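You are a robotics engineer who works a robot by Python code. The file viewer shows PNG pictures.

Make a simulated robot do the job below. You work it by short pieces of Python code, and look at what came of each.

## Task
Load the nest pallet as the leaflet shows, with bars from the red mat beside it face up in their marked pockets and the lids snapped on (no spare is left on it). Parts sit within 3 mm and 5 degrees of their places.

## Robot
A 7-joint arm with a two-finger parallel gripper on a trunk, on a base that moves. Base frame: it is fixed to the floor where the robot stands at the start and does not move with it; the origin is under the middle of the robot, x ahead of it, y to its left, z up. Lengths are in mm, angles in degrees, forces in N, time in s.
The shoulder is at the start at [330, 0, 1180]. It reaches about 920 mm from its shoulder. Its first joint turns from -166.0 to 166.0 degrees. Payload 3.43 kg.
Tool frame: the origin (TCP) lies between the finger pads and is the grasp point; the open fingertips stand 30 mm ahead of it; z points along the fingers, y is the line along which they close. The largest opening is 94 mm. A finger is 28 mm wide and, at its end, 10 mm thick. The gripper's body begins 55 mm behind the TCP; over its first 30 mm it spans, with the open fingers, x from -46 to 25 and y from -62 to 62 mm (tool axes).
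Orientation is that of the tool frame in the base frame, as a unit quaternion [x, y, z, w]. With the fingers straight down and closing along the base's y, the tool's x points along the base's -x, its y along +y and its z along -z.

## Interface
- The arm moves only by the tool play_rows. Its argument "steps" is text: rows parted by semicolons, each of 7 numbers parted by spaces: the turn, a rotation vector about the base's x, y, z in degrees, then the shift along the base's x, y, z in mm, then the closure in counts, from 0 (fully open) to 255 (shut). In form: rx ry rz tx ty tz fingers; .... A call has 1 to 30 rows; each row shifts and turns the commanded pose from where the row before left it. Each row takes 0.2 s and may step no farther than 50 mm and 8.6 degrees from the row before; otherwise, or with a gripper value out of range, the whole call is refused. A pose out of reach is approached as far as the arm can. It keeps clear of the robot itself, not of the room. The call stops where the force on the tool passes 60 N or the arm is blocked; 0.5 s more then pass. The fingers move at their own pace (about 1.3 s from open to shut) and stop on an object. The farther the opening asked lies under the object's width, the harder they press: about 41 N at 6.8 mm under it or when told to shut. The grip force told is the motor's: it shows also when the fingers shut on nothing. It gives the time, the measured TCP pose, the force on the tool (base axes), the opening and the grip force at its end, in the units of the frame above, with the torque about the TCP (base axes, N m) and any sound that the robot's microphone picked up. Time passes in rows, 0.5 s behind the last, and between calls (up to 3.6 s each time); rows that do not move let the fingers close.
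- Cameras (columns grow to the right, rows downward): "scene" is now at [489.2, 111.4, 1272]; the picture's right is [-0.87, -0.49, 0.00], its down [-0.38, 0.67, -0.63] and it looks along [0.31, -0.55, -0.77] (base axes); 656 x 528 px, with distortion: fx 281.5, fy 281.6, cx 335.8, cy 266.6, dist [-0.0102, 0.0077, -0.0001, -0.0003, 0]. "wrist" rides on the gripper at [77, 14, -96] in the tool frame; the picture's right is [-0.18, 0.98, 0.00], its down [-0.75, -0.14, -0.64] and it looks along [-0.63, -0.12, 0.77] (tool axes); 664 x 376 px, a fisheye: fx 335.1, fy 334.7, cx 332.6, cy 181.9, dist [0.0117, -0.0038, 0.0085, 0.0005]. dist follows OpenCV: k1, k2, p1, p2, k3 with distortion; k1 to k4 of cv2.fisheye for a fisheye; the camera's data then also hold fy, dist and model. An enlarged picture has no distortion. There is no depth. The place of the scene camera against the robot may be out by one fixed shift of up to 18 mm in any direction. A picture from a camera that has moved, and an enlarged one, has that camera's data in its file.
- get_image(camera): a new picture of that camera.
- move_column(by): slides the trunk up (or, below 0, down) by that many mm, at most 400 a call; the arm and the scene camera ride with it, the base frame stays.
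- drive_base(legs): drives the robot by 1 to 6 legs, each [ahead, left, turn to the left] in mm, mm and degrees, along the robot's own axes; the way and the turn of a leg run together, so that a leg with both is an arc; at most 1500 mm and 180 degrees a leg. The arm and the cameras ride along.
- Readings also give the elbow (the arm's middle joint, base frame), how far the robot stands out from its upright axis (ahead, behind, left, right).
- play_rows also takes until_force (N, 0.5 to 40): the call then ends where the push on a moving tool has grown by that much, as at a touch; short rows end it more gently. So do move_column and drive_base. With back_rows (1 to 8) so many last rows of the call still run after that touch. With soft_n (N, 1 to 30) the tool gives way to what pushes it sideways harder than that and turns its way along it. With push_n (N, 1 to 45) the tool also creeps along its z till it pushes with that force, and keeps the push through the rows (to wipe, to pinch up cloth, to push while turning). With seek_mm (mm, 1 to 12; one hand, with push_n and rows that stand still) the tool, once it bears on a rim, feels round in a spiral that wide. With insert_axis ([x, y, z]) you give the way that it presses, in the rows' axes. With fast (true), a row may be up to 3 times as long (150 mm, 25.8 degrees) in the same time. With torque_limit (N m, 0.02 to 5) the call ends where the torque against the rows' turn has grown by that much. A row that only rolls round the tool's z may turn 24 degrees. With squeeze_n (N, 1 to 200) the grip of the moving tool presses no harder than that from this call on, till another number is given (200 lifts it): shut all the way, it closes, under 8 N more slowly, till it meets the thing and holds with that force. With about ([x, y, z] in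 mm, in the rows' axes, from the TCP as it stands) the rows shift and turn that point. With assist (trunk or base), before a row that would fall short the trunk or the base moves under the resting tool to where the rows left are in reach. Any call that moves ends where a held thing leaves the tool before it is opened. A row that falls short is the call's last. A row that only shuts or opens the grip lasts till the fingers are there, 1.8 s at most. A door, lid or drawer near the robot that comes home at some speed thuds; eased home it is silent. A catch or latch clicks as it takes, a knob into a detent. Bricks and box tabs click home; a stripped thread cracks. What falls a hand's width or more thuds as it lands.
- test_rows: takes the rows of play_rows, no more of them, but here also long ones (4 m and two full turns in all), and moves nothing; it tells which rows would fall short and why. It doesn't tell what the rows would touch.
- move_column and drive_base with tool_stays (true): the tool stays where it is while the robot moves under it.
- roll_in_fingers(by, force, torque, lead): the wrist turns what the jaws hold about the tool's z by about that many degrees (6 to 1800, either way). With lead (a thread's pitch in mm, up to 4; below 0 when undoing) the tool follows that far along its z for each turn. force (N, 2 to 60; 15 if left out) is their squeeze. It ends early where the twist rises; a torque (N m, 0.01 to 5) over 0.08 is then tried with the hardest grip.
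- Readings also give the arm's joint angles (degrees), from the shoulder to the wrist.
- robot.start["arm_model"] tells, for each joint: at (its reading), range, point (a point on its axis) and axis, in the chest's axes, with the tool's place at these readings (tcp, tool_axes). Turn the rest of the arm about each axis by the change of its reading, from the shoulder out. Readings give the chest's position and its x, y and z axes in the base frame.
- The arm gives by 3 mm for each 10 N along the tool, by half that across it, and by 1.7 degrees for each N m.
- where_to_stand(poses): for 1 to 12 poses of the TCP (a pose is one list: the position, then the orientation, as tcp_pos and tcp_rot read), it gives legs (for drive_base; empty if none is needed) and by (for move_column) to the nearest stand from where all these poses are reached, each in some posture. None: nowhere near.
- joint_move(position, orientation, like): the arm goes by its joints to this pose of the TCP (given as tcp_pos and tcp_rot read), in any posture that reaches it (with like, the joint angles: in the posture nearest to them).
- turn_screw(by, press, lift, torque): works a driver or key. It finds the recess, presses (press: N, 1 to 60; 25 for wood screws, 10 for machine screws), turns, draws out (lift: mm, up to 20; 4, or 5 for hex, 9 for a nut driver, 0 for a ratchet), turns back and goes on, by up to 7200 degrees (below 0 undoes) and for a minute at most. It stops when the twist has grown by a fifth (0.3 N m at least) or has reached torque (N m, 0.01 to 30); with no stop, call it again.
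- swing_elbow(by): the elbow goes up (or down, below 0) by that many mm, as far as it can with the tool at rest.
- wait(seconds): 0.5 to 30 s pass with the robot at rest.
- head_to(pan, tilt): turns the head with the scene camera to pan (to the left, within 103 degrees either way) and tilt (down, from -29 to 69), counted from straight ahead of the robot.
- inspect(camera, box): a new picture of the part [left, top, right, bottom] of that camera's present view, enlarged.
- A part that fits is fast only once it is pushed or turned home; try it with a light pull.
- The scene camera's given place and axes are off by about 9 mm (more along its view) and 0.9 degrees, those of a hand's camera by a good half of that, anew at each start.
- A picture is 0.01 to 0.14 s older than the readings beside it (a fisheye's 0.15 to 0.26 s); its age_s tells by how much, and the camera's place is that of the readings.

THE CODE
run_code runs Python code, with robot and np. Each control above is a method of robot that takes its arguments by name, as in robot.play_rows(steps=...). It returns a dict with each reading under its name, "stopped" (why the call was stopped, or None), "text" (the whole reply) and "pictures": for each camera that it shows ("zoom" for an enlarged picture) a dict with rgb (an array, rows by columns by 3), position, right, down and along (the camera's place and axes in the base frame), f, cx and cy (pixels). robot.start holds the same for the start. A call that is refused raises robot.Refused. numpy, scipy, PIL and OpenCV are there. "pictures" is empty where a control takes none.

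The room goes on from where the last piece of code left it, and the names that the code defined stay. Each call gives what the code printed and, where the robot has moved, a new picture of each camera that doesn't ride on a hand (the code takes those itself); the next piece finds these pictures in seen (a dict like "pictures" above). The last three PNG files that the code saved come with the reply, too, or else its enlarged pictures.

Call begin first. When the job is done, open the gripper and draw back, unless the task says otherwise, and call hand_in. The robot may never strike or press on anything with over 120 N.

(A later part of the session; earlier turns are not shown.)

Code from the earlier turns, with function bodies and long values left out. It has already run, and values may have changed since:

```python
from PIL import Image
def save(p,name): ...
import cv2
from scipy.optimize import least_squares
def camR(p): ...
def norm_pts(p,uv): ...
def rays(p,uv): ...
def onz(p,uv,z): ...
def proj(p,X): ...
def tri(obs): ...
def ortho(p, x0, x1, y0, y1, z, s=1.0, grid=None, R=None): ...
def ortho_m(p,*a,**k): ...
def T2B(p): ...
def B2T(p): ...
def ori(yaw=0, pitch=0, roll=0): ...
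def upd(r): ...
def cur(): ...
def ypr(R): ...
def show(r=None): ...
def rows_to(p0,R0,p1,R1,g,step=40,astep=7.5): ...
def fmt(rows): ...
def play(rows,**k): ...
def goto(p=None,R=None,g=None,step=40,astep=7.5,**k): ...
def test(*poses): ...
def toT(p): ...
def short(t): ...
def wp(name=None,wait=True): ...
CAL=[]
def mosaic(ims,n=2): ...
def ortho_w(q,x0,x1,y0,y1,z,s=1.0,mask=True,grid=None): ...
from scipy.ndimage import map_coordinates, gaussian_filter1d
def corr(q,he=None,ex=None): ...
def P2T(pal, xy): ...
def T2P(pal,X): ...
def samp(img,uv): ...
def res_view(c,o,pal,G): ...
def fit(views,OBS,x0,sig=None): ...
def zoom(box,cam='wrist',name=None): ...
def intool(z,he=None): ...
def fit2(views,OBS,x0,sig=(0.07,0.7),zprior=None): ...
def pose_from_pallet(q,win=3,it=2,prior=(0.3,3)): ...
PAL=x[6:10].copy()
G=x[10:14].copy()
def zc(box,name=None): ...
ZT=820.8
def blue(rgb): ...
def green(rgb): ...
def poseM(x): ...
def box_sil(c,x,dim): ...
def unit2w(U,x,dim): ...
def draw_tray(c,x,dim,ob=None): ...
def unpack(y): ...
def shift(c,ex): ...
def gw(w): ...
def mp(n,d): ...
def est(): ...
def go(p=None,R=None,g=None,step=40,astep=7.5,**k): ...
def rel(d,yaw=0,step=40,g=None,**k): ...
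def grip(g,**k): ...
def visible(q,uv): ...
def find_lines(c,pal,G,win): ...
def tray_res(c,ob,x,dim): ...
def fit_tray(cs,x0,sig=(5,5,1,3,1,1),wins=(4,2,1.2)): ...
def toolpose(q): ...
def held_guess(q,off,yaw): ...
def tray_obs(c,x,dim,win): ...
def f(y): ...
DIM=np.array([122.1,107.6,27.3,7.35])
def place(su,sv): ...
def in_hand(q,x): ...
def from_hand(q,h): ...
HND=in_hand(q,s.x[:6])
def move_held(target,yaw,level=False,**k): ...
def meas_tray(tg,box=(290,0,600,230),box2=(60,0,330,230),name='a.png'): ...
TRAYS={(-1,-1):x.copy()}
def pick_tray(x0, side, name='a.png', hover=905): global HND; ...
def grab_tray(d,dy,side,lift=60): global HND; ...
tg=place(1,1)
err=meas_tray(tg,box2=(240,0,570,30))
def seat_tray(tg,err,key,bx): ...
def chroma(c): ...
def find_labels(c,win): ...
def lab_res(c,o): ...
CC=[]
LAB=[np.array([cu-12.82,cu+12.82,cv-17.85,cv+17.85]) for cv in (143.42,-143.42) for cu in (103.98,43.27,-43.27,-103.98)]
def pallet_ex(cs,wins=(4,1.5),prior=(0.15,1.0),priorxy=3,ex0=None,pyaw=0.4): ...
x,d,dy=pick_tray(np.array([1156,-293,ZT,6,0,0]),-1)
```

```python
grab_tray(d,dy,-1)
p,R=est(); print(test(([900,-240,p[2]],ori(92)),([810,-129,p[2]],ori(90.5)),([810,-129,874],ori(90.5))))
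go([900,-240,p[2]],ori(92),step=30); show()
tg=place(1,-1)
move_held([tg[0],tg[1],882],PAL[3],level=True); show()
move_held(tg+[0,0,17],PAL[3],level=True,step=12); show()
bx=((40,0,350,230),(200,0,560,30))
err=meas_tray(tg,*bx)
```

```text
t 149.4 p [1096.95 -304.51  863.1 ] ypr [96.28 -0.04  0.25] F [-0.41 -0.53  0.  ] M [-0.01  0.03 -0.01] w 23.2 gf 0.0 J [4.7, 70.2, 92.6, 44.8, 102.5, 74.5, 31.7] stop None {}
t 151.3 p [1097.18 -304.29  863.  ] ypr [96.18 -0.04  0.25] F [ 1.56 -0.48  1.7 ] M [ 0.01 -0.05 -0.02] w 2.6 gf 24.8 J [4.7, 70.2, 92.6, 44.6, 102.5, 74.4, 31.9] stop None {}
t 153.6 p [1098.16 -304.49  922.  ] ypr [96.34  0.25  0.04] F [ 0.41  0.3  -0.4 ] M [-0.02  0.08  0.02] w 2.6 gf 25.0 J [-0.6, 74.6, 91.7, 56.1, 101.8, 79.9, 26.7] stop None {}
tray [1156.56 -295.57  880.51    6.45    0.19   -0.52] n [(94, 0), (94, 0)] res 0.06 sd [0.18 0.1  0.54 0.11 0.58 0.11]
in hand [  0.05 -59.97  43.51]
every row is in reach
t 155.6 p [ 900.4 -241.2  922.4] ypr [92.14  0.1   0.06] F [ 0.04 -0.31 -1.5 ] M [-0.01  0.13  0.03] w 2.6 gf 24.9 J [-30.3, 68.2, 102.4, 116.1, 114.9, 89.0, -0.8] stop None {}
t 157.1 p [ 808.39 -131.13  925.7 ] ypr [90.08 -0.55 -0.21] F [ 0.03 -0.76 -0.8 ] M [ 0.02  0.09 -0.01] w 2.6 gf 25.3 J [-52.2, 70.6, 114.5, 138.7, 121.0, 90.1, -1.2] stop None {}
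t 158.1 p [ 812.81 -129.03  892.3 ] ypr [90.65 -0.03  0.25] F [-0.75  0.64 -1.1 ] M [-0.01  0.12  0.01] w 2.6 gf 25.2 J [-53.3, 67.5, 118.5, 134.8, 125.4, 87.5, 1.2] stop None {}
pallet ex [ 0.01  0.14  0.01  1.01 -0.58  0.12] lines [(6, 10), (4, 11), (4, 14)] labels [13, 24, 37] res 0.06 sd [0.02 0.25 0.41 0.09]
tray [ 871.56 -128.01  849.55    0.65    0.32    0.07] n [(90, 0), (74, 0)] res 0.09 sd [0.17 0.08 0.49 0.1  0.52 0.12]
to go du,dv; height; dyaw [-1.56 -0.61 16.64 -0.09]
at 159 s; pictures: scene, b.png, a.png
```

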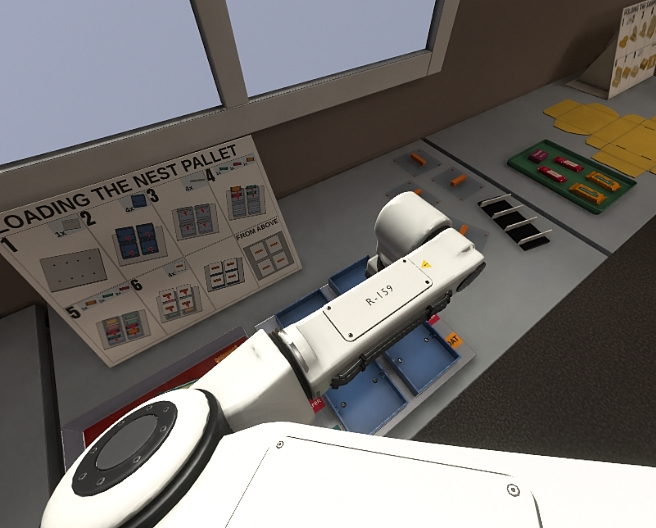

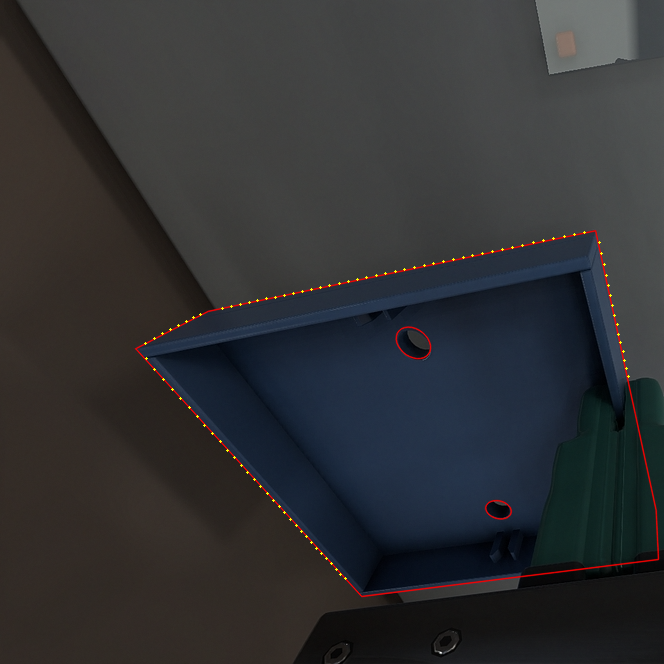

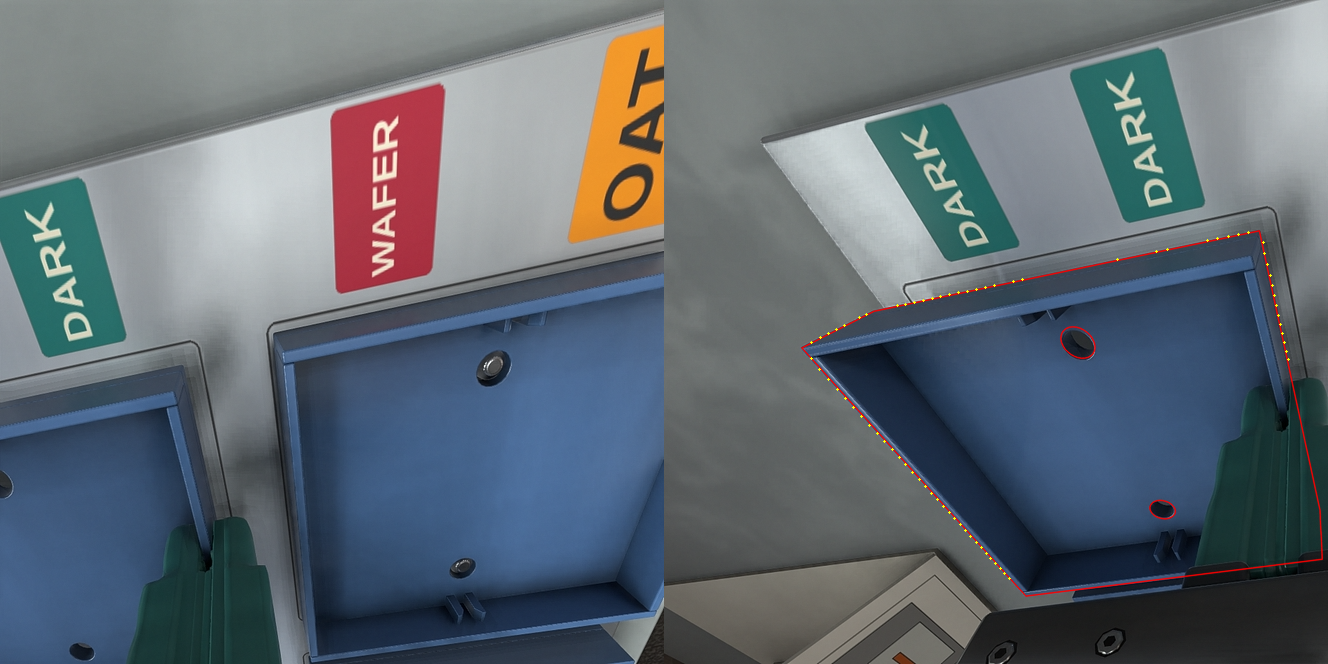

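```python
seat_tray(tg,err,(1,-1),bx)
```

```text
pallet ex [-0.06  0.03  0.09  0.05 -0.81  0.36] lines [(4, 10), (3, 11), (5, 13)] labels [8, 24, 35] res 0.05 sd [0.02 0.25 0.44 0.1 ]
tray [ 869.86 -128.72  844.08    0.63    0.3    -0.03] n [(86, 0), (72, 0)] res 0.1 sd [0.17 0.08 0.48 0.1  0.51 0.12]
to go du,dv; height; dyaw [ 0.14  0.1  11.17 -0.07]
t 162.2 p [ 810.61 -129.74  877.3 ] ypr [90.65  0.    0.  ] F [-0.54 -0.03  0.6 ] M [ 0.1  -0.02 -0.04] w 2.6 gf 25.0 J [-53.4, 66.5, 120.9, 133.2, 127.9, 86.0, 1.5] stop None {}
pallet ex [-0.03  0.01  0.    0.33 -0.21 -0.12] lines [(7, 11), (0, 11), (8, 12)] labels [8, 22, 29] res 0.06 sd [0.03 0.23 0.38 0.1 ]
tray [ 870.4  -128.15  832.92    0.58   -0.55   -0.06] n [(90, 0), (65, 0)] res 0.11 sd [0.16 0.08 0.48 0.1  0.54 0.12]
to go du,dv; height; dyaw [-0.4  -0.47  0.02 -0.02]
t 163.5 p [ 810.47 -129.92  877.3 ] ypr [90.65  0.    0.  ] F [-0.04  0.31  4.  ] M [ 0.28 -0.    0.04] w 2.6 gf 25.6 J [-53.3, 66.5, 120.9, 133.2, 127.9, 86.0, 1.4] stop None {}
t 165.7 p [ 810.88 -129.84  909.2 ] ypr [90.65 -0.06  0.1 ] F [ 0.25 -0.77  0.2 ] M [ 0.02 -0.05  0.04] w 12.5 gf 0.1 J [-53.0, 69.0, 116.7, 136.8, 123.4, 88.5, -0.1] stop None {}
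pallet ex [-0.02  0.01 -0.    0.62  0.3  -0.1 ] lines [(5, 7), (4, 11), (1, 15)] labels [11, 29, 44] res 0.05 sd [0.02 0.23 0.45 0.09]
tray [ 873.69 -127.55  826.96   -0.19   -6.62   -0.87] n [(92, 0), (65, 0)] res 0.12 sd [0.07 0.05 0.29 0.13 0.68 0.21]
[ 870.   -128.62  832.91]
at 166 s; pictures: scene, a.png
```

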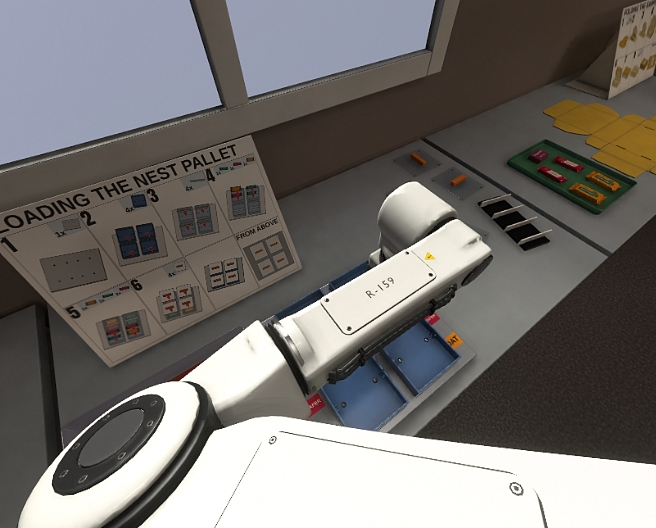

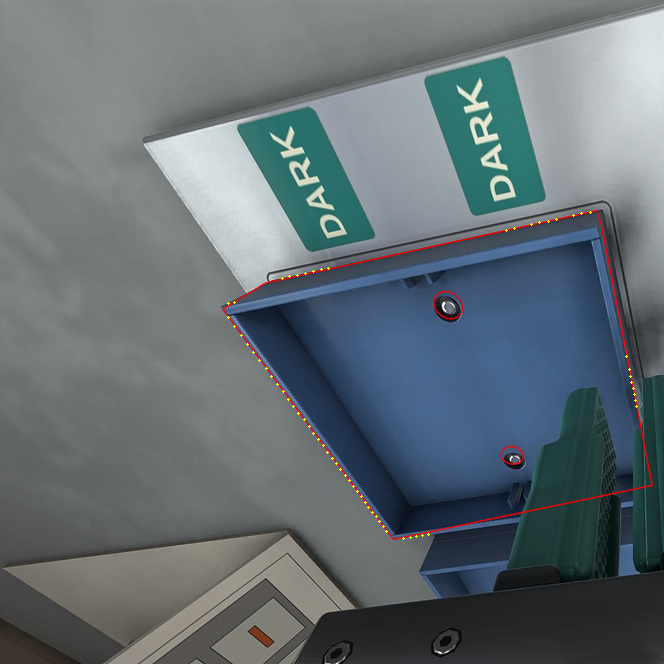

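```python
go([860,-130,980],ori(60,5)); 
r=upd(robot.drive_base(legs=[[-45,-120,0]],tool_stays=True)); show(); print(r['robot x, y, heading'],B2T(r['chest position']))
r=upd(robot.move_column(by=30,tool_stays=True))
go([840,-65,1010],ori(0,25),g=0); q=wp('a.png'); show()
c=corr(q); z=zc((130,0,560,250)); ex=pallet_ex([c,z],wins=(8,3,1.5),priorxy=6)
im=shift(z,ex)
for k in ((-1,-1),(-1,1),(1,1),(1,-1)):
    x,obs=fit_tray([shift(c,ex),shift(z,ex)],np.r_[place(*k),PAL[3],0,0],sig=(2,2,1,1,.3,.3),wins=(2.5,1.2)); print('   want',place(*k)); im['rgb']=draw_tray(im,x,DIM)
save(im,'b.png')
```

```text
t 170.8 p [ 861.32 -130.24  980.4 ] ypr [59.98  4.71 -0.09] F [ 0.98 -0.2   0.6 ] M [ 0.04 -0.01 -0.02] w 12.5 gf 0.0 J [-62.7, 82.6, 103.3, 125.2, 100.0, 80.7, 56.2] stop None {}
[18.4, -201.5, -25.5] [ 433.96 -172.32 1290.5 ]
t 174.6 p [ 839.63  -66.37 1010.2 ] ypr [-0.06 24.71 -0.14] F [-0.44  0.46 -0.7 ] M [ 0.02 -0.02  0.01] w 93.9 gf 0.1 J [-60.1, 83.8, 101.2, 110.8, 80.3, 97.2, 128.0] stop None {}
pallet ex [ 0.04  0.05 -0.11  0.75 -0.19 -0.43] lines [(0, 0), (0, 0)] labels [44, 59] res 0.1 sd [0.02 0.31 0.43 0.09]
tray [ 722.67 -130.26  832.59    0.32    1.57    0.43] n [(79, 0), (150, 0)] res 0.26 sd [0.05 0.07 0.12 0.07 0.28 0.19]
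   want [ 722.61 -130.05  832.91]
tray [721.31   1.32 834.39   0.51   0.18   0.08] n [(70, 0), (151, 0)] res 0.16 sd [0.06 0.05 0.12 0.04 0.15 0.1 ]
   want [721.33   1.44 832.91]
tray [868.28   3.15 834.83   0.65  -0.12   0.09] n [(84, 0), (86, 0)] res 0.15 sd [0.14 0.15 0.39 0.05 0.28 0.32]
   want [868.72   2.88 832.91]
tray [ 870.31 -129.76  830.16    0.57   -0.16    0.03] n [(83, 0), (90, 0)] res 0.15 sd [0.09 0.06 0.26 0.05 0.2  0.3 ]
   want [ 870.   -128.62  832.91]
at 175 s; pictures: scene, a.png, b.png
```

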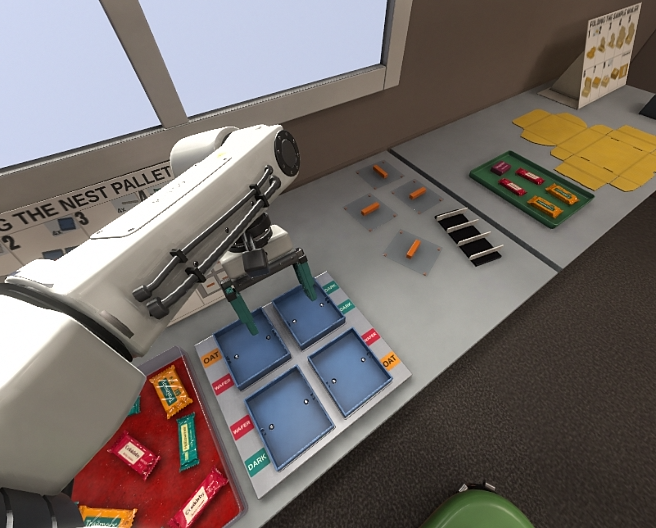

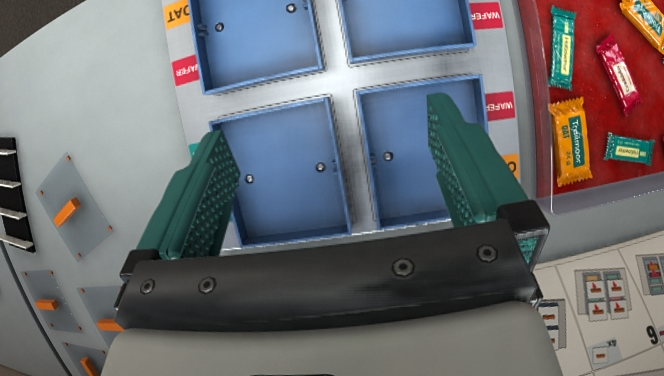

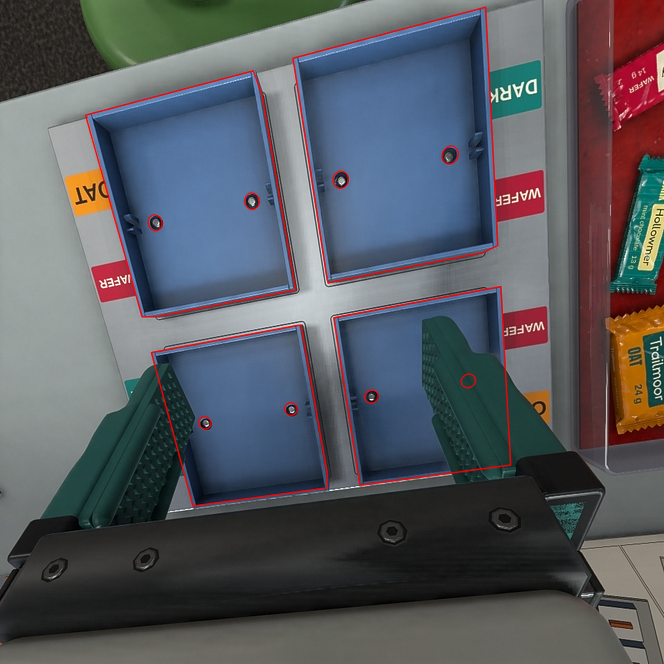

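```python
print(test(([850,-350,980],ori(0,20)),([860,-590,960],ori(0,20)),([800,-590,930],ori(90))))
go([850,-350,980],ori(0,20)); go([870,-590,960],ori(0,20)); q=wp('a.png'); show()
DV=[corr(q)]; d1=zc((200,0,460,220),'b.png')
```

```text
every row is in reach
t 179.0 p [ 871.29 -590.23  961.5 ] ypr [-0.05 19.83  0.01] F [ 0.21 -0.45  0.2 ] M [0.03 0.04 0.01] w 93.9 gf 0.0 J [13.8, 75.3, 90.8, 62.3, 83.3, 87.3, 104.6] stop None {}
at 179 s; pictures: scene, a.png, b.png
```

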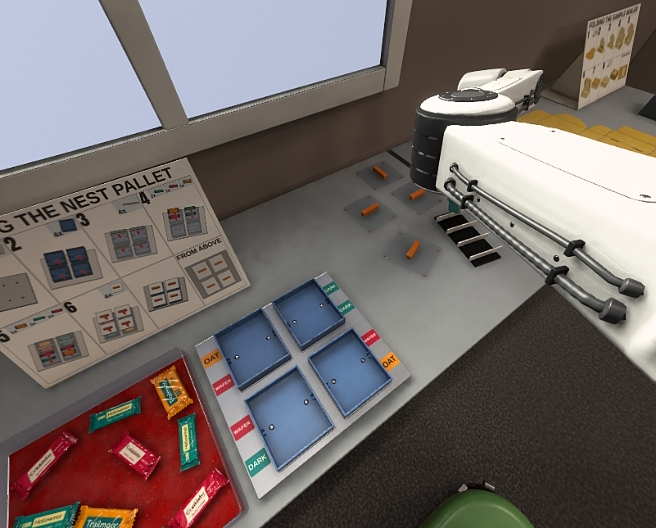

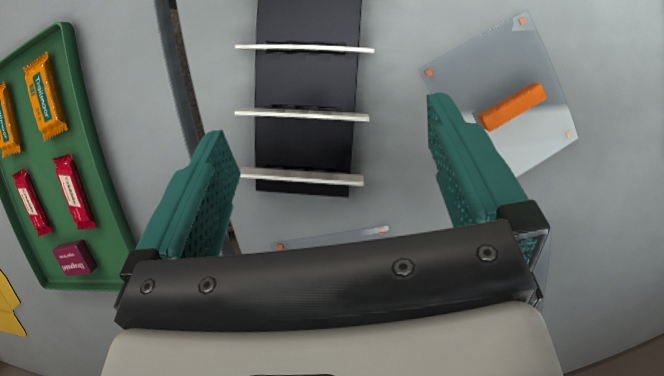

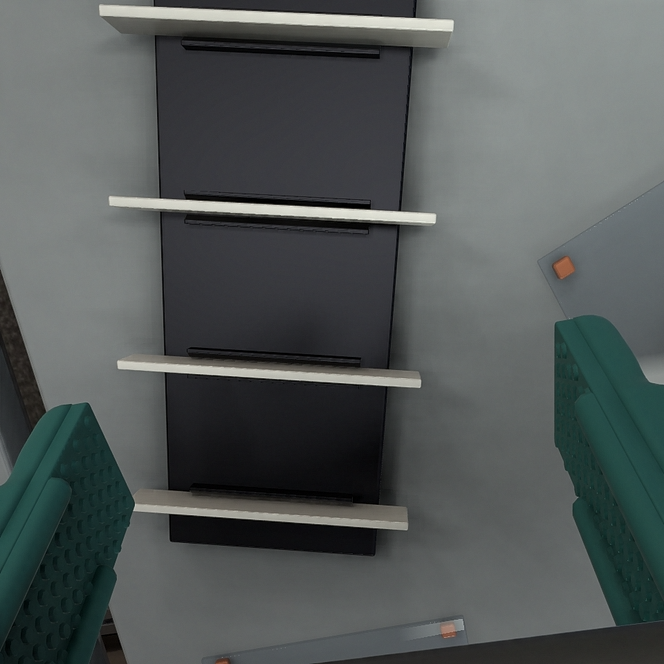

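```python
print(onz(d1,[(109,201),(436,219)],845))
go([760,-590,920],ori(0,0)); q=wp('a.png'); show()
DV.append(corr(q)); d2=zc((210,20,450,230),'b.png')
```

```text
[[ 800.35 -653.74  845.  ]
 [ 823.02 -555.28  845.  ]]
t 180.6 p [ 757.02 -589.69  919.3 ] ypr [-0.14  0.28 -0.3 ] F [-1.3  -0.06 -0.4 ] M [ 0.   -0.03  0.  ] w 93.9 gf 0.0 J [7.2, 73.1, 105.4, 99.2, 109.5, 77.9, 69.2] stop None {}
at 181 s; pictures: scene, a.png, b.png
```

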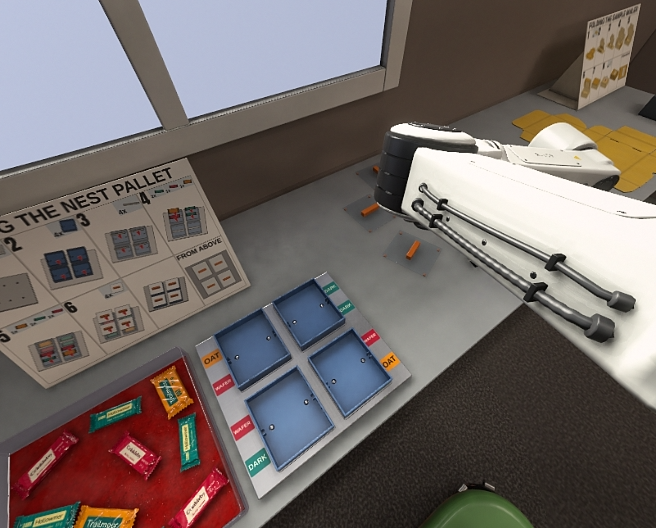

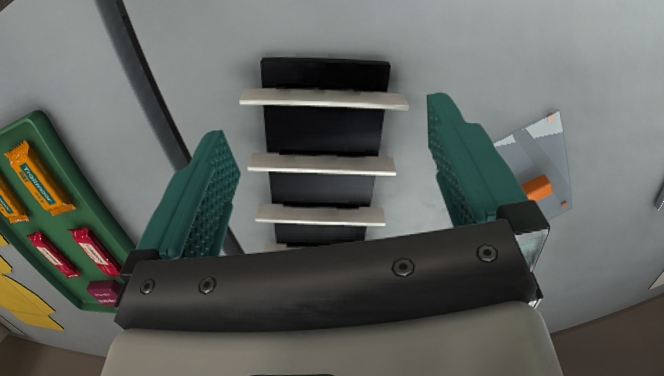

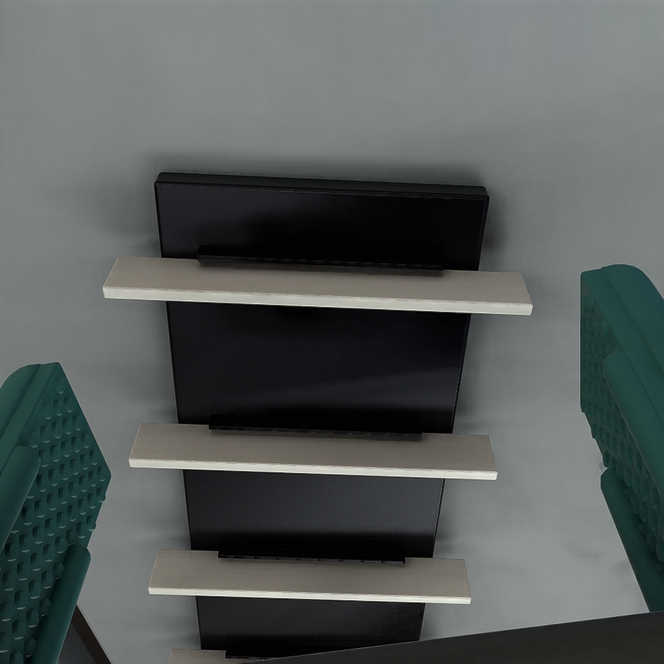

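```python
Pp=[]
for n,a,b in [('1 far r',(100,16),(104,297)),('1 far l',(453,31),(531,315)),('1 near r',(99,5),(103,287)),('1 near l',(453,20),(533,304)),('2 far r',(109,207),(130,467)),('2 far l',(436,224),(496,479)),('3 far r',(118,368),(149,594)),('3 far l',(421,387),(470,603))]:
    X,e=tri([(d1,a),(d2,b)]); Pp.append(X); print(n,X,np.round(e,2))
Pp=np.array(Pp); print(np.linalg.norm(Pp[0::2]-Pp[1::2],axis=1))
def vert(c,uv,P):
    d=rays(c,[uv])[0]; o=c['position']; t=((P[:2]-o[:2])@d[:2])/(d[:2]@d[:2]); return o+t*d
print('bottom',vert(d2,(118,257),Pp[2]),vert(d2,(521,273),Pp[3]))
print('4:',onz(d1,[(408,529),(134,510)],Pp[:,2].mean()))
print('rack top/bottom',onz(d2,[(155,183),(489,196)],827),onz(d2,[(160,173),(486,187)],ZT))
# slot guides in a tray
zg=zoom((230,160,350,210),'scene'); 
```

```text
1 far r [ 752.72 -642.47  843.98] [0.48 0.48]
1 far l [ 775.27 -544.09  844.82] [0.26 0.26]
1 near r [ 750.19 -641.81  844.21] [0.59 0.59]
1 near l [ 772.59 -543.63  844.64] [0.39 0.39]
2 far r [ 801.96 -654.03  843.81] [0.56 0.56]
2 far l [ 824.39 -555.24  843.85] [0.15 0.15]
3 far r [ 850.38 -664.99  844.35] [0.34 0.34]
3 far l [ 873.02 -566.5   843.99] [0.09 0.09]
[100.93 100.71 101.31 101.06]
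bottom [ 750.45 -641.55  826.56] [ 772.47 -543.22  827.89]
4: [[ 921.89 -577.82  844.21]
 [ 900.05 -673.57  844.21]]
rack top/bottom [[ 734.62 -626.42  827.  ]
 [ 752.04 -549.65  827.  ]] [[ 734.37 -626.22  820.8 ]
 [ 752.08 -549.52  820.8 ]]
at 181 s; pictures: 453_zoom.png
```

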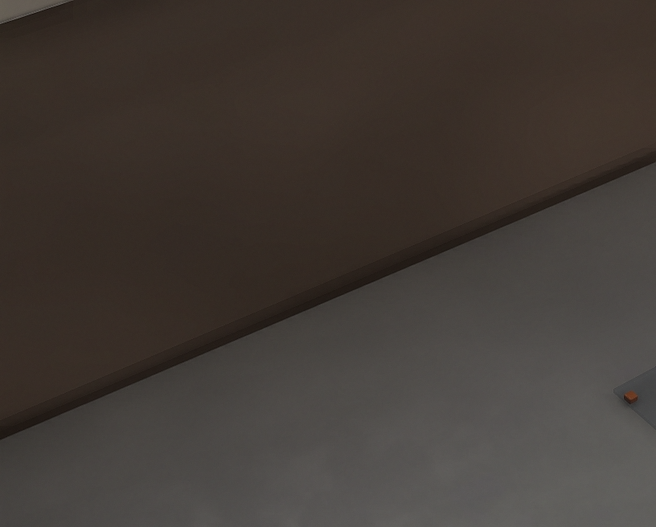

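```python
DD=np.array([2.7,101,17.0,0])
def box_obs(c,x,dim,win,chan,minstep,excl=None,stepmm=2):
    B=cv2.GaussianBlur(chan(c['rgb']).astype(np.float32),(0,0),0.7); out=[]
    Gn=(green(c['rgb'])-blue(c['rgb'])*2>0.12)&(c['rgb'].max(2)>25) if excl is None else excl(c['rgb'])
    Gn=Gn.astype(float)
    for p0,p1,L in box_sil(c,x,dim):
        ss=np.arange(1.5,L-1.4,stepmm)/L if L>6 else np.array([.3,.4,.5,.6,.7])
        for s in ss:
            U=p0+(p1-p0)*s; Uc=np.array([.5,.5,.5]); k=np.argmax(p1-p0); Uc[k]=U[k]
            P=unit2w([U,U+(p1-p0)*0.01,U+(Uc-U)*0.02],x,dim); uv=proj(c,P); d=uv[1]-uv[0]; d/=np.linalg.norm(d); n=np.array([-d[1],d[0]])
            if n@(uv[0]-uv[2])<0: n=-n
            pxmm=c['f']/np.linalg.norm(P[0]-c['position']); w=max(win*pxmm,3)
            ts=np.arange(-w,w+.01,0.25); pts=uv[0]+ts[:,None]*n
            if not visible(c,pts).all(): continue
            if samp(Gn,pts).max()>0.5: continue
            pr=samp(B,pts); g=-gaussian_filter1d(pr,3,order=1,mode='nearest'); i=np.argmax(g)
            a,b=pr[max(i-10,0)],pr[min(i+10,len(pr)-1)]
            if i<3 or i>len(ts)-4 or a-b<minstep: continue
            out.append((*U,*pts[i],*n,pxmm))
    return np.array(out).reshape(-1,8)
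def box_res(c,e,x,dim):
    return ((proj(c,unit2w(e[:,:3],x,dim))-e[:,3:5])*e[:,5:7]).sum(1)/e[:,7] if len(e) else np.zeros(0)
def fit_box(cs,x0,dim,chan,minstep,sig,wins,**k):
    x=np.array(x0,float); x0=x.copy()
    for win in wins:
        obs=[box_obs(c,x,dim,win,chan,minstep,**k) for c in cs]
        s=least_squares(lambda x:np.concatenate([box_res(c,o,x,dim)/0.2 for c,o in zip(cs,obs)]+[3*(x-x0)/sig]),x,loss='soft_l1'); x=s.x
    print('box',x,'n',[len(o) for o in obs],'res',round(np.median(abs(s.fun))*.2,2),'sd',np.sqrt(np.diag(np.linalg.inv(s.jac.T@s.jac))))
    return x,obs
def draw_box(c,x,dim,ob=None,im=None):
    im=c['rgb'].copy() if im is None else im
    for p0,p1,L in box_sil(c,x,dim):
        uv=proj(c,unit2w(p0+(p1-p0)*np.linspace(0,1,10)[:,None],x,dim)); cv2.polylines(im,[np.round(uv*8).astype(np.int32)],False,(255,0,0),1,cv2.LINE_AA,3)
    if ob is not None:
        for e in ob: cv2.circle(im,(int(round(e[3])),int(round(e[4]))),1,(255,255,0),-1)
    return im
red=lambda rgb:rgb[...,0]
DIV=[np.array([u,v,827,-12.9,0,0]) for u,v in ((762.7,-593),(811.9,-604.3),(860.4,-615.4),(909.5,-626.3))]
def hover_div(x0):
    go([x0[0],x0[1],895],ori(90+x0[3]),g=gw(26)); q=wp(); z=zc((235,0,395,160)); show()
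    x,obs=fit_box([z],x0,DD,red,20,(4,4,0.2,2,1,0.2),(3,2,1))
    Image.fromarray(draw_box(z,x,DD,obs[0])).save('a.png')
    p,R=toolpose(q); return x,np.r_[x[:2]-p[:2],865-est()[0][2]],90+x[3]-ypr(R)[0]
x,d,dy=hover_div(DIV[0]); print(d,dy)
```

```text
t 185.8 p [ 762.39 -593.78  895.6 ] ypr [77.45  0.1   0.05] F [-1.08 -0.51  0.1 ] M [-0.01  0.04  0.01] w 25.8 gf 0.0 J [7.4, 63.1, 98.2, 94.5, 117.5, 84.7, -2.7] stop None {}
box [ 760.89 -592.75  827.    -13.11    0.41   -0.  ] n [85] res 0.04 sd [0.32 1.36 0.07 0.06 0.16 0.07]
[ -2.01  -0.95 -30.65] -0.48904161226562337
at 186 s; pictures: scene, a.png
```

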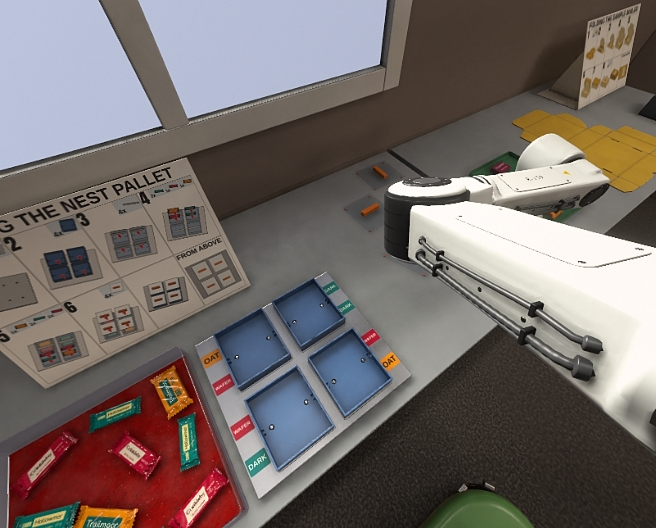

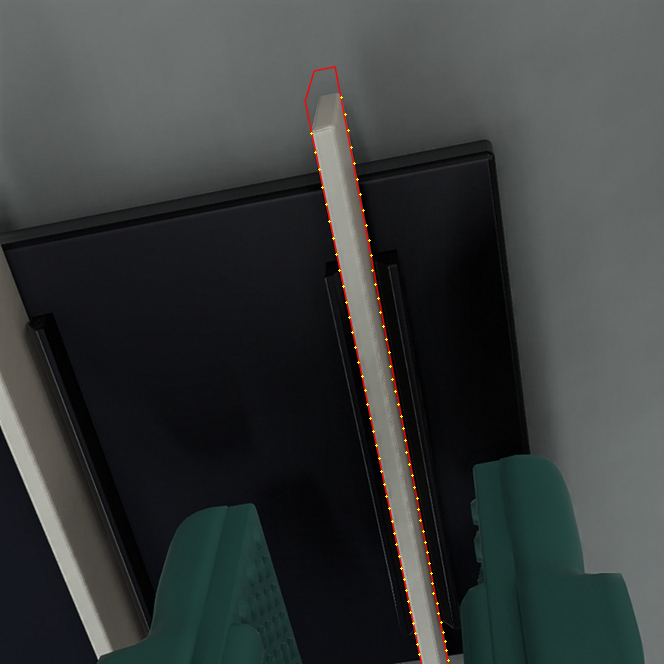

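```python
warm=lambda rgb:rgb[...,0]*1.0+2.5*(rgb[...,0]*1.0-rgb[...,2])
def meas_div(x0):
    q=wp(); z=zc((235,0,395,160))
    x,obs=fit_box([z],x0,DD,warm,14,(8,8,0.2,2,1,0.2),(5,2,1))
    Image.fromarray(draw_box(z,x,DD,obs[0])).save('a.png')
    p,R=toolpose(q); return x,np.r_[x[:2]-p[:2],865-est()[0][2]],90+x[3]-ypr(R)[0]
x,d,dy=meas_div(x); print(d,dy)
```

```text
box [ 761.86 -590.09  827.    -13.15    0.47   -0.01] n [97] res 0.05 sd [0.04 0.07 0.07 0.05 0.15 0.07]
[ -1.11   1.66 -30.65] -0.5314546260028834
at 186 s; pictures: scene, a.png
```

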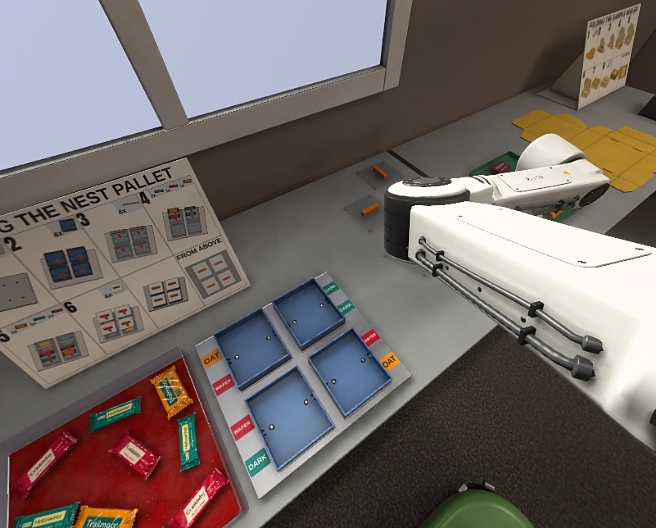

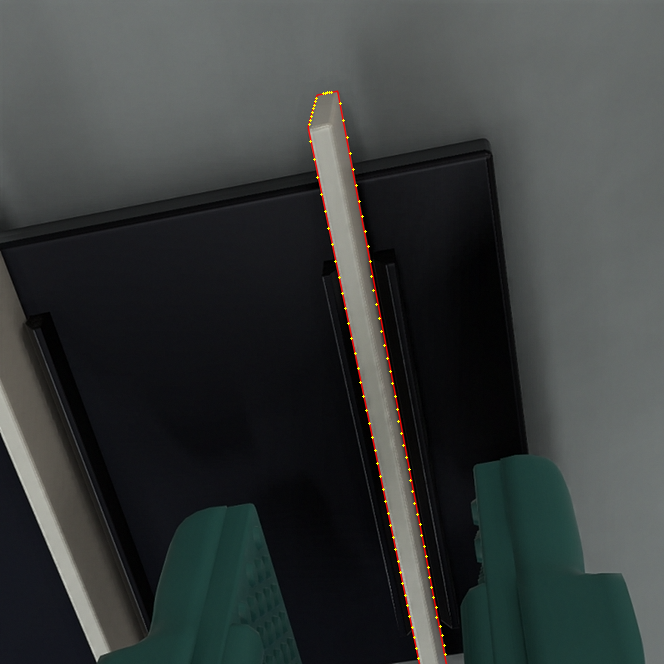

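```python
def grab_div(d,dy):
    global HND
    rel([d[0],d[1],d[2]+14],dy,step=10); r=rel([0,0,-14],step=4,until_force=4); show()
    assert not r['stopped']
    grip(255,squeeze_n=25); zg=est()[0][2]; show()
    rel([0,0,10],step=3); show(); rel([0,0,42],step=18)
    q=wp(); z=zc((235,0,395,130)); show()
    x0=held_guess(q,[0,0,zg-827],-90)
    x,obs=fit_box([z],x0,DD,warm,14,(2,8,0.5,1,1,0.5),(4,2,1))
    HND=in_hand(q,x); print('in hand',HND[0],(HND[1]).as_euler('ZYX',degrees=True))
    Image.fromarray(draw_box(z,x,DD,obs[0])).save('a.png')
grab_div(d,dy)
```

```text
t 188.6 p [ 763.03 -590.93  865.1 ] ypr [77.1   0.    0.26] F [0.05 0.36 0.3 ] M [ 0.02 -0.01  0.  ] w 25.8 gf 0.1 J [7.9, 60.3, 99.4, 91.0, 120.0, 82.3, -0.6] stop None {}
t 190.6 p [ 763.07 -591.02  865.3 ] ypr [77.1   0.    0.26] F [ 0.49  0.12 -1.  ] M [-0.01 -0.02  0.01] w 1.8 gf 25.2 J [7.9, 60.4, 99.4, 91.0, 119.9, 82.3, -0.5] stop None {}
t 192.4 p [ 762.49 -591.19  874.5 ] ypr [77.1   0.    0.26] F [ 0.21 -0.9   0.5 ] M [0.02 0.02 0.02] w 1.8 gf 25.5 J [7.7, 61.1, 99.0, 92.3, 119.3, 83.2, -1.1] stop None {}
t 193.9 p [ 761.03 -592.32  915.8 ] ypr [77.1   0.    0.26] F [-0.09  0.18 -0.5 ] M [ 0.04  0.02 -0.01] w 1.8 gf 25.5 J [6.7, 64.0, 96.7, 96.9, 116.5, 87.0, -2.9] stop None {}
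box [ 761.08 -592.46  878.5   -13.13    1.14   -0.24] n [49] res 0.03 sd [0.09 0.08 0.17 0.14 0.22 0.17]
in hand [ 0.08 -0.13 38.64] [-90.02  -0.93 179.96]
at 194 s; pictures: scene, a.png
```

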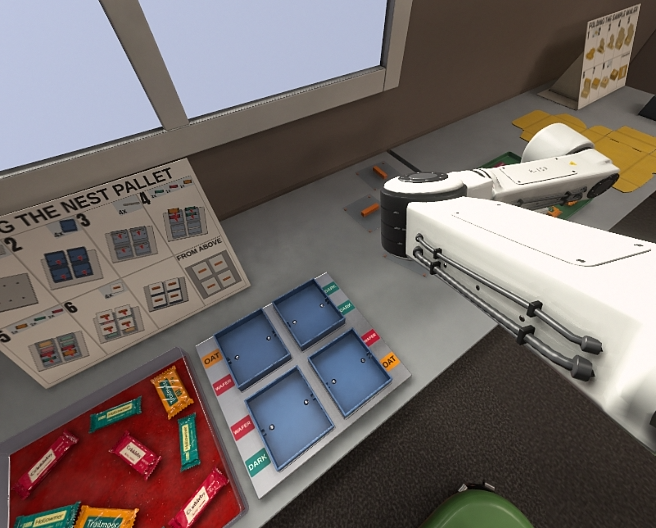

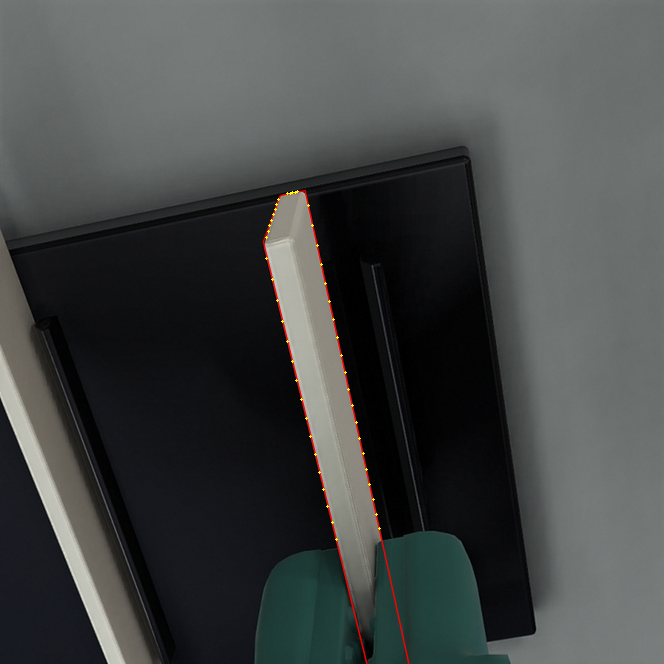

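```python
RIM=np.array([122.1,107.6,2.6])
def bmr(c):
    if 'bmr' not in c:
        f=cv2.GaussianBlur(c['rgb'].astype(np.float32),(0,0),0.7); c['bmr']=np.log(np.maximum(f[...,2]-f[...,0],0)+15); c['isb']=blue(f); c['gn']=((green(f)-blue(f)*2>0.12)).astype(float)
    return c['bmr']
def rim_pts(E,x,rim):
    # E rows: ax, sign, inner, t
    ax=E[:,0].astype(int); P=np.zeros((len(E),3)); i=np.arange(len(E))
    P[i,ax]=E[:,1]*(rim[ax]/2-E[:,2]*rim[2]); P[i,1-ax]=E[:,3]; P[:,2]=DIM[2]
    R,t=poseM(x); return P@R.T+t
def rim_obs(c,x,rim,win):
    B=bmr(c); R,t=poseM(x); o=(c['position']-t)@R; out=[]
    for ax in (0,1):
        for sg_ in (-1,1):
            for inner in (0,1):
                if inner and sg_*o[ax]>rim[ax]/2-15: continue
                for tt in np.arange(-rim[1-ax]/2+5,rim[1-ax]/2-4.9,2.5):
                    if ax==1 and abs(tt)<7 and inner: continue
                    E=np.array([[ax,sg_,inner,tt],[ax,sg_,inner,tt+1],[ax,sg_,inner+(0.3 if not inner else -0.3),tt]]); P=rim_pts(E,x,rim); uv=proj(c,P)
                    d=uv[1]-uv[0]; d/=np.linalg.norm(d); n=np.array([-d[1],d[0]])
                    if n@(uv[0]-uv[2])<0: n=-n
                    pxmm=abs(n@(uv[0]-uv[2]))/(0.3*rim[2]); w=max(win*pxmm,3); ts=np.arange(-w,w+.01,0.25); pts=uv[0]+ts[:,None]*n
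                    if not visible(c,pts).all() or samp(c['gn'],pts).max()>0.5: continue
                    pr=samp(B,pts); g=-gaussian_filter1d(pr,3,order=1,mode='nearest')
                    pk=[i for i in range(3,len(g)-3) if g[i]>=g[i-1] and g[i]>g[i+1] and g[i]>0.012 and samp(c['isb'],pts[[max(i-8,0)]])[0]>0.09]
                    if not pk: continue
                    i=max(pk,key=lambda i:pr[max(i-8,0)]+3*min(g[i],0.04))
                    out.append((*E[0],*pts[i],*n,pxmm))
    return np.array(out).reshape(-1,9)
def rim_res(c,e,x,rim): return ((proj(c,rim_pts(e[:,:4],x,rim))-e[:,4:6])*e[:,6:8]).sum(1)/e[:,8] if len(e) else np.zeros(0)
def fit_rim(cs,x0,sig=(3,3,0.8,1,0.15,0.15),wins=(3,1.2,0.7),free=False):
    global RIM
    x=np.array(x0,float); x0=x.copy(); rim=RIM.copy()
    for win in wins:
        obs=[rim_obs(c,x,rim,win) for c in cs]
        s=least_squares(lambda y:np.concatenate([rim_res(c,o,y[:6],y[6:])/0.15 for c,o in zip(cs,obs)]+[3*(y[:6]-x0)/sig,(y[6:]-RIM)/(0.5 if free else 0.001)]),np.r_[x,rim],loss='cauchy'); x=s.x[:6]; rim=s.x[6:]
    e=np.concatenate(obs)
    print('rim',x,rim if free else '','n',[int(((e[:,0]==a)&(e[:,1]==b)).sum()) for a in (0,1) for b in (-1,1)],'res',round(np.median(abs(s.fun))*.15,2))
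    return x,obs
def draw_rim(c,x,ob=None,im=None):
    im=c['rgb'].copy() if im is None else im
    for inner in (0,1):
        a,b=RIM[0]/2-inner*RIM[2],RIM[1]/2-inner*RIM[2]; R,t=poseM(x)
        uv=proj(c,np.array([[a,b,DIM[2]],[a,-b,DIM[2]],[-a,-b,DIM[2]],[-a,b,DIM[2]]])@R.T+t); cv2.polylines(im,[np.round(uv*8).astype(np.int32)],True,(255,0,0),1,cv2.LINE_AA,3)
    if ob is not None:
        for e in ob: cv2.circle(im,(int(round(e[4])),int(round(e[5]))),1,(255,255,0),-1)
    return im
tg=place(-1,-1)
p,R=est(); print(test(([760,-350,915],ori(85)),([722.6,-130,915],ori(90.5)),([722.6,-130,878],ori(90.5))))
go([760,-350,915],ori(85)); move_held([tg[0],tg[1],877],PAL[3]); move_held([tg[0],tg[1],865],PAL[3],step=6); show()
q=wp(); z=zc((160,0,500,230)); zh=zc((255,0,365,60))
x,obs=fit_rim([z],np.r_[tg,PAL[3],0,0],free=True)
xd=from_hand(q,HND); print(xd)
Image.fromarray(mosaic([draw_rim(z,x,obs[0]),draw_box(zh,xd,DD,im=draw_rim(zh,x))])).save('a.png')
```

```text
every row is in reach
t 198.8 p [ 721.19 -129.8   902.6 ] ypr [90.4  0.   0. ] F [-0.2   1.12 -1.  ] M [ 0.02 -0.01 -0.01] w 1.8 gf 25.1 J [-73.1, 76.2, 131.8, 140.3, 131.9, 76.7, 11.8] stop None {}
rim [ 721.25 -129.26  834.58    0.5     0.03   -0.  ] [122.31 107.51   2.99] n [48, 80, 45, 39] res 0.07
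[ 721.09 -129.11  864.83    0.5     1.02   -0.08]
at 199 s; pictures: scene, a.png
```

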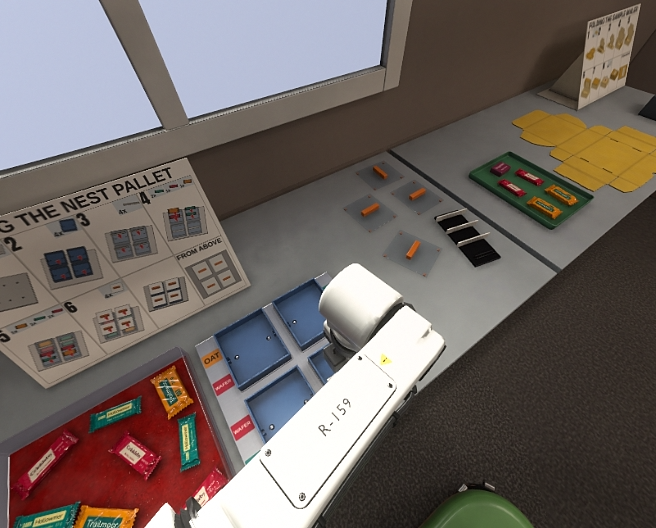

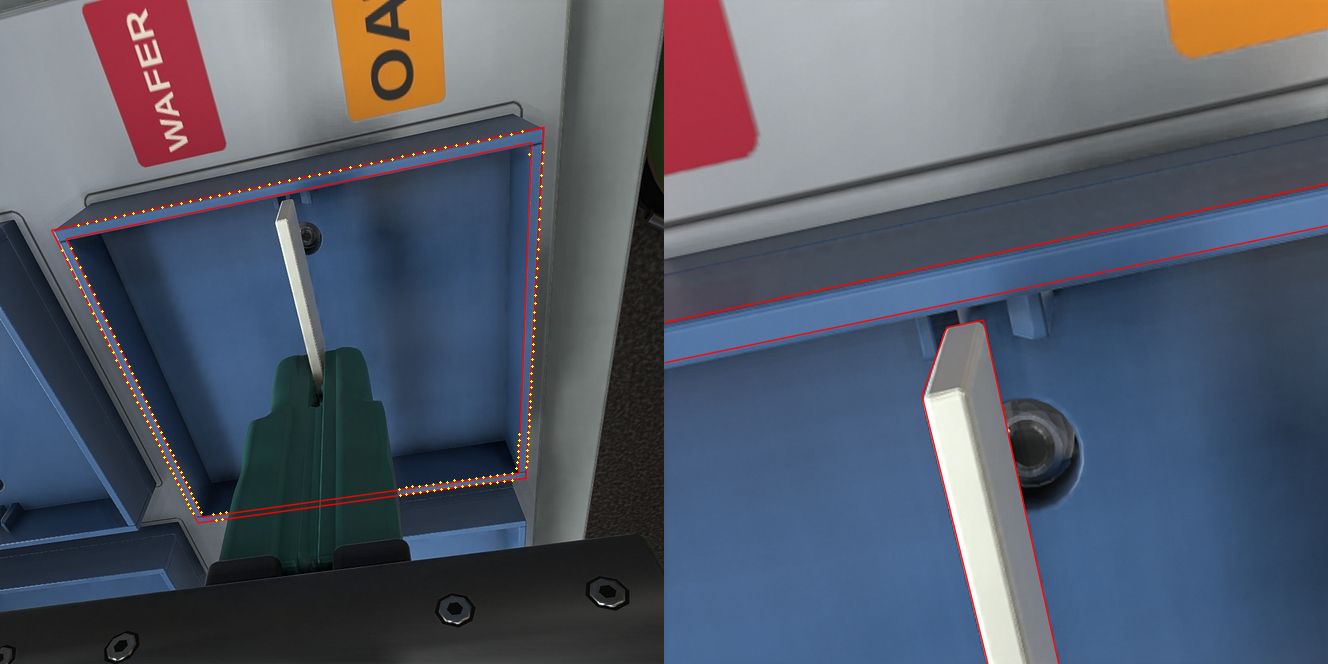

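```python
RIM=np.array([122.3,107.5,2.99])
def meas_ins(tg,name='a.png',refit=False):
    global HND
    q=wp(); z=zc((160,0,500,230)); zh=zc((255,0,365,60))
    x,obs=fit_rim([z],np.r_[tg[:2],tg[2]+1,PAL[3],0,0])
    xd=from_hand(q,HND)
    xd2,ob=fit_box([zh],xd,DD,warm,14,(1,1,0.3,0.2,0.2,0.2),(1.5,0.8))
    err=np.r_[x[:2]-xd2[:2],xd[2]-x[2]-DIM[3],(x[3]-xd[3]+90)%180-90]; print('  err du dv, above floor, dyaw',err,' slip',xd2[:3]-xd[:3])
    Image.fromarray(mosaic([draw_rim(z,x),draw_box(zh,xd2,DD,im=draw_rim(zh,x))])).save(name)
    return err
def insert_div(tg):
    err=meas_ins(tg)
    for k in range(3):
        if abs(err[:2]).max()<0.35 and err[2]<23.5 and abs(err[3])<0.3: break
        rel([err[0],err[1],min(0,22-err[2])],err[3],step=2,until_force=3); err=meas_ins(tg)
    for h in (16.5,9):
        r=rel([err[0],err[1],0],step=2) if abs(err[:2]).max()>0.3 else None
        r=rel([0,0,h-err[2]],step=1.5,until_force=3); show(); err=meas_ins(tg)
        if r['stopped']: return err
    r=rel([err[0]*.7,err[1]*.7,-err[2]-3],step=1.5,until_force=4); show(); err=meas_ins(tg)
    return err
err=insert_div(tg)
```

```text
rim [ 721.24 -129.3   834.56    0.5     0.02   -0.01]  n [50, 78, 45, 39] res 0.07
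box [ 721.08 -129.08  864.84    0.5     1.03   -0.08] n [34] res 0.02 sd [0.06 0.07 0.1  0.06 0.07 0.07]
  err du dv, above floor, dyaw [ 0.16 -0.23 22.93 -0.  ]  slip [-0.    0.02  0.  ]
STOPPED: stopped in row 5: the force on the tool changed by as much as was asked; the commanded pose now lies on the row's line, as far along as the tool got
t 201.6 p [ 722.89 -129.66  899.4 ] ypr [90.4   0.1   0.06] F [-0.8   0.28  1.2 ] M [-0.04 -0.02 -0.04] w 1.8 gf 25.3 J [-73.1, 75.8, 132.4, 139.6, 132.5, 76.2, 12.0] stop stopped in row 5: the force on the tool changed by as much as was asked; the commanded pose now lies on the row's line, as far along as the tool got {}
rim [ 721.84 -130.88  834.13    0.4    -0.03   -0.13]  n [50, 80, 45, 39] res 0.07
box [ 721.8  -130.95  859.13    0.34    0.9    -0.26] n [34] res 0.02 sd [0.06 0.07 0.1  0.06 0.06 0.07]
  err du dv, above floor, dyaw [ 0.04  0.07 17.65  0.05]  slip [-0.01  0.03  0.  ]
at 202 s; pictures: scene, a.png
```

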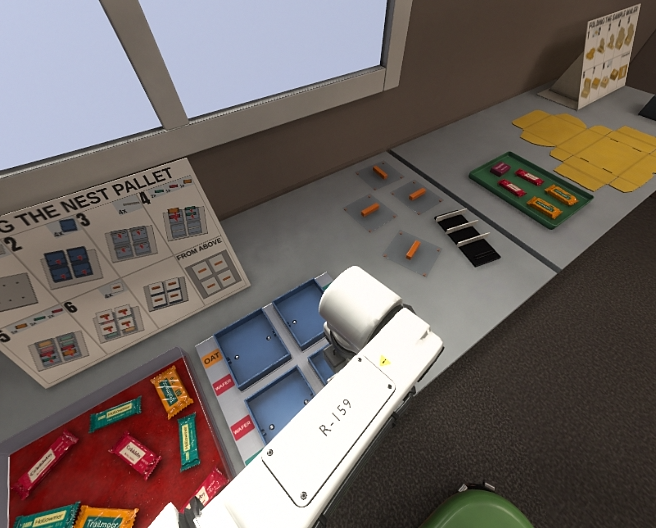

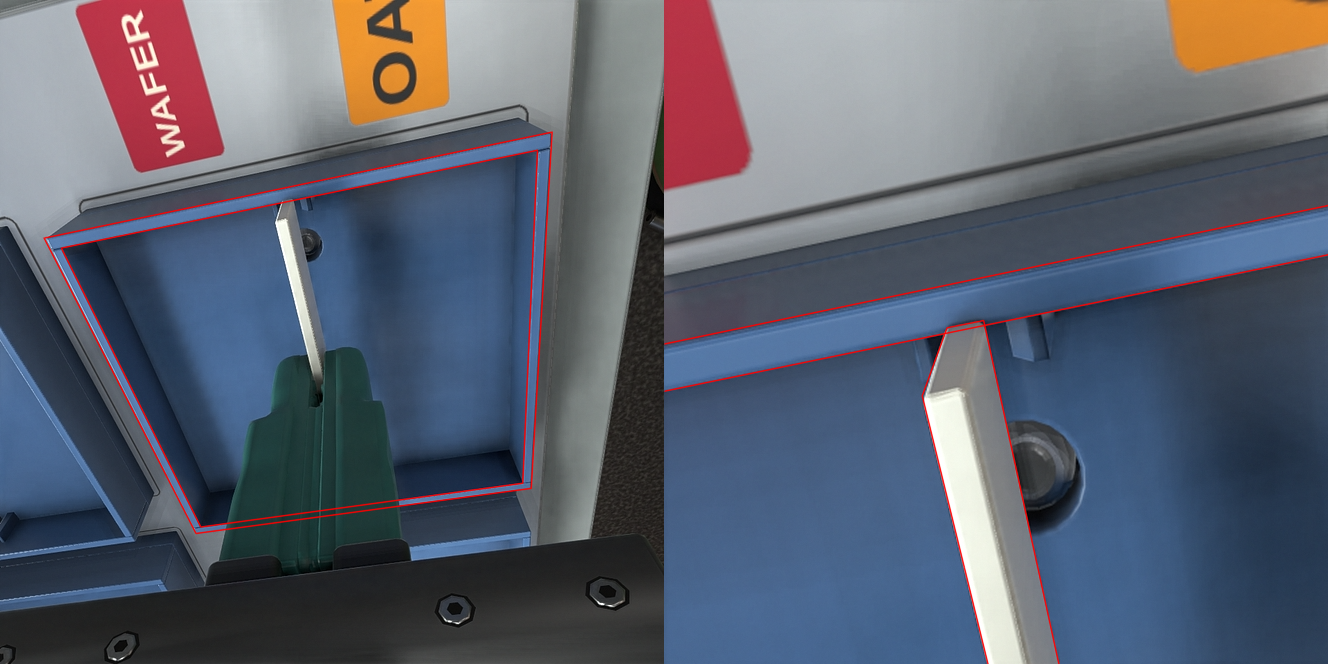

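```python
r=upd(robot.wait(seconds=2)); print(r['mean force']); show()
zh=zc((285,0,335,40),'a.png')
robot.head_to(pan=-55,tilt=65)
zs=robot.get_image(camera='scene')['pictures']['scene']; print(proj(toT(zs),[[722,-130,860]]))
```

```text
[-0.19, -0.01, 0.97]
t 204.1 p [ 722.98 -129.62  899.4 ] ypr [90.4   0.1   0.06] F [ 0.66 -0.68  1.4 ] M [-0.07  0.   -0.02] w 1.8 gf 25.7 J [-73.1, 75.8, 132.4, 139.6, 132.5, 76.2, 12.0] stop None {}
[[306.7  311.83]]
at 205 s; pictures: scene, a.png
```

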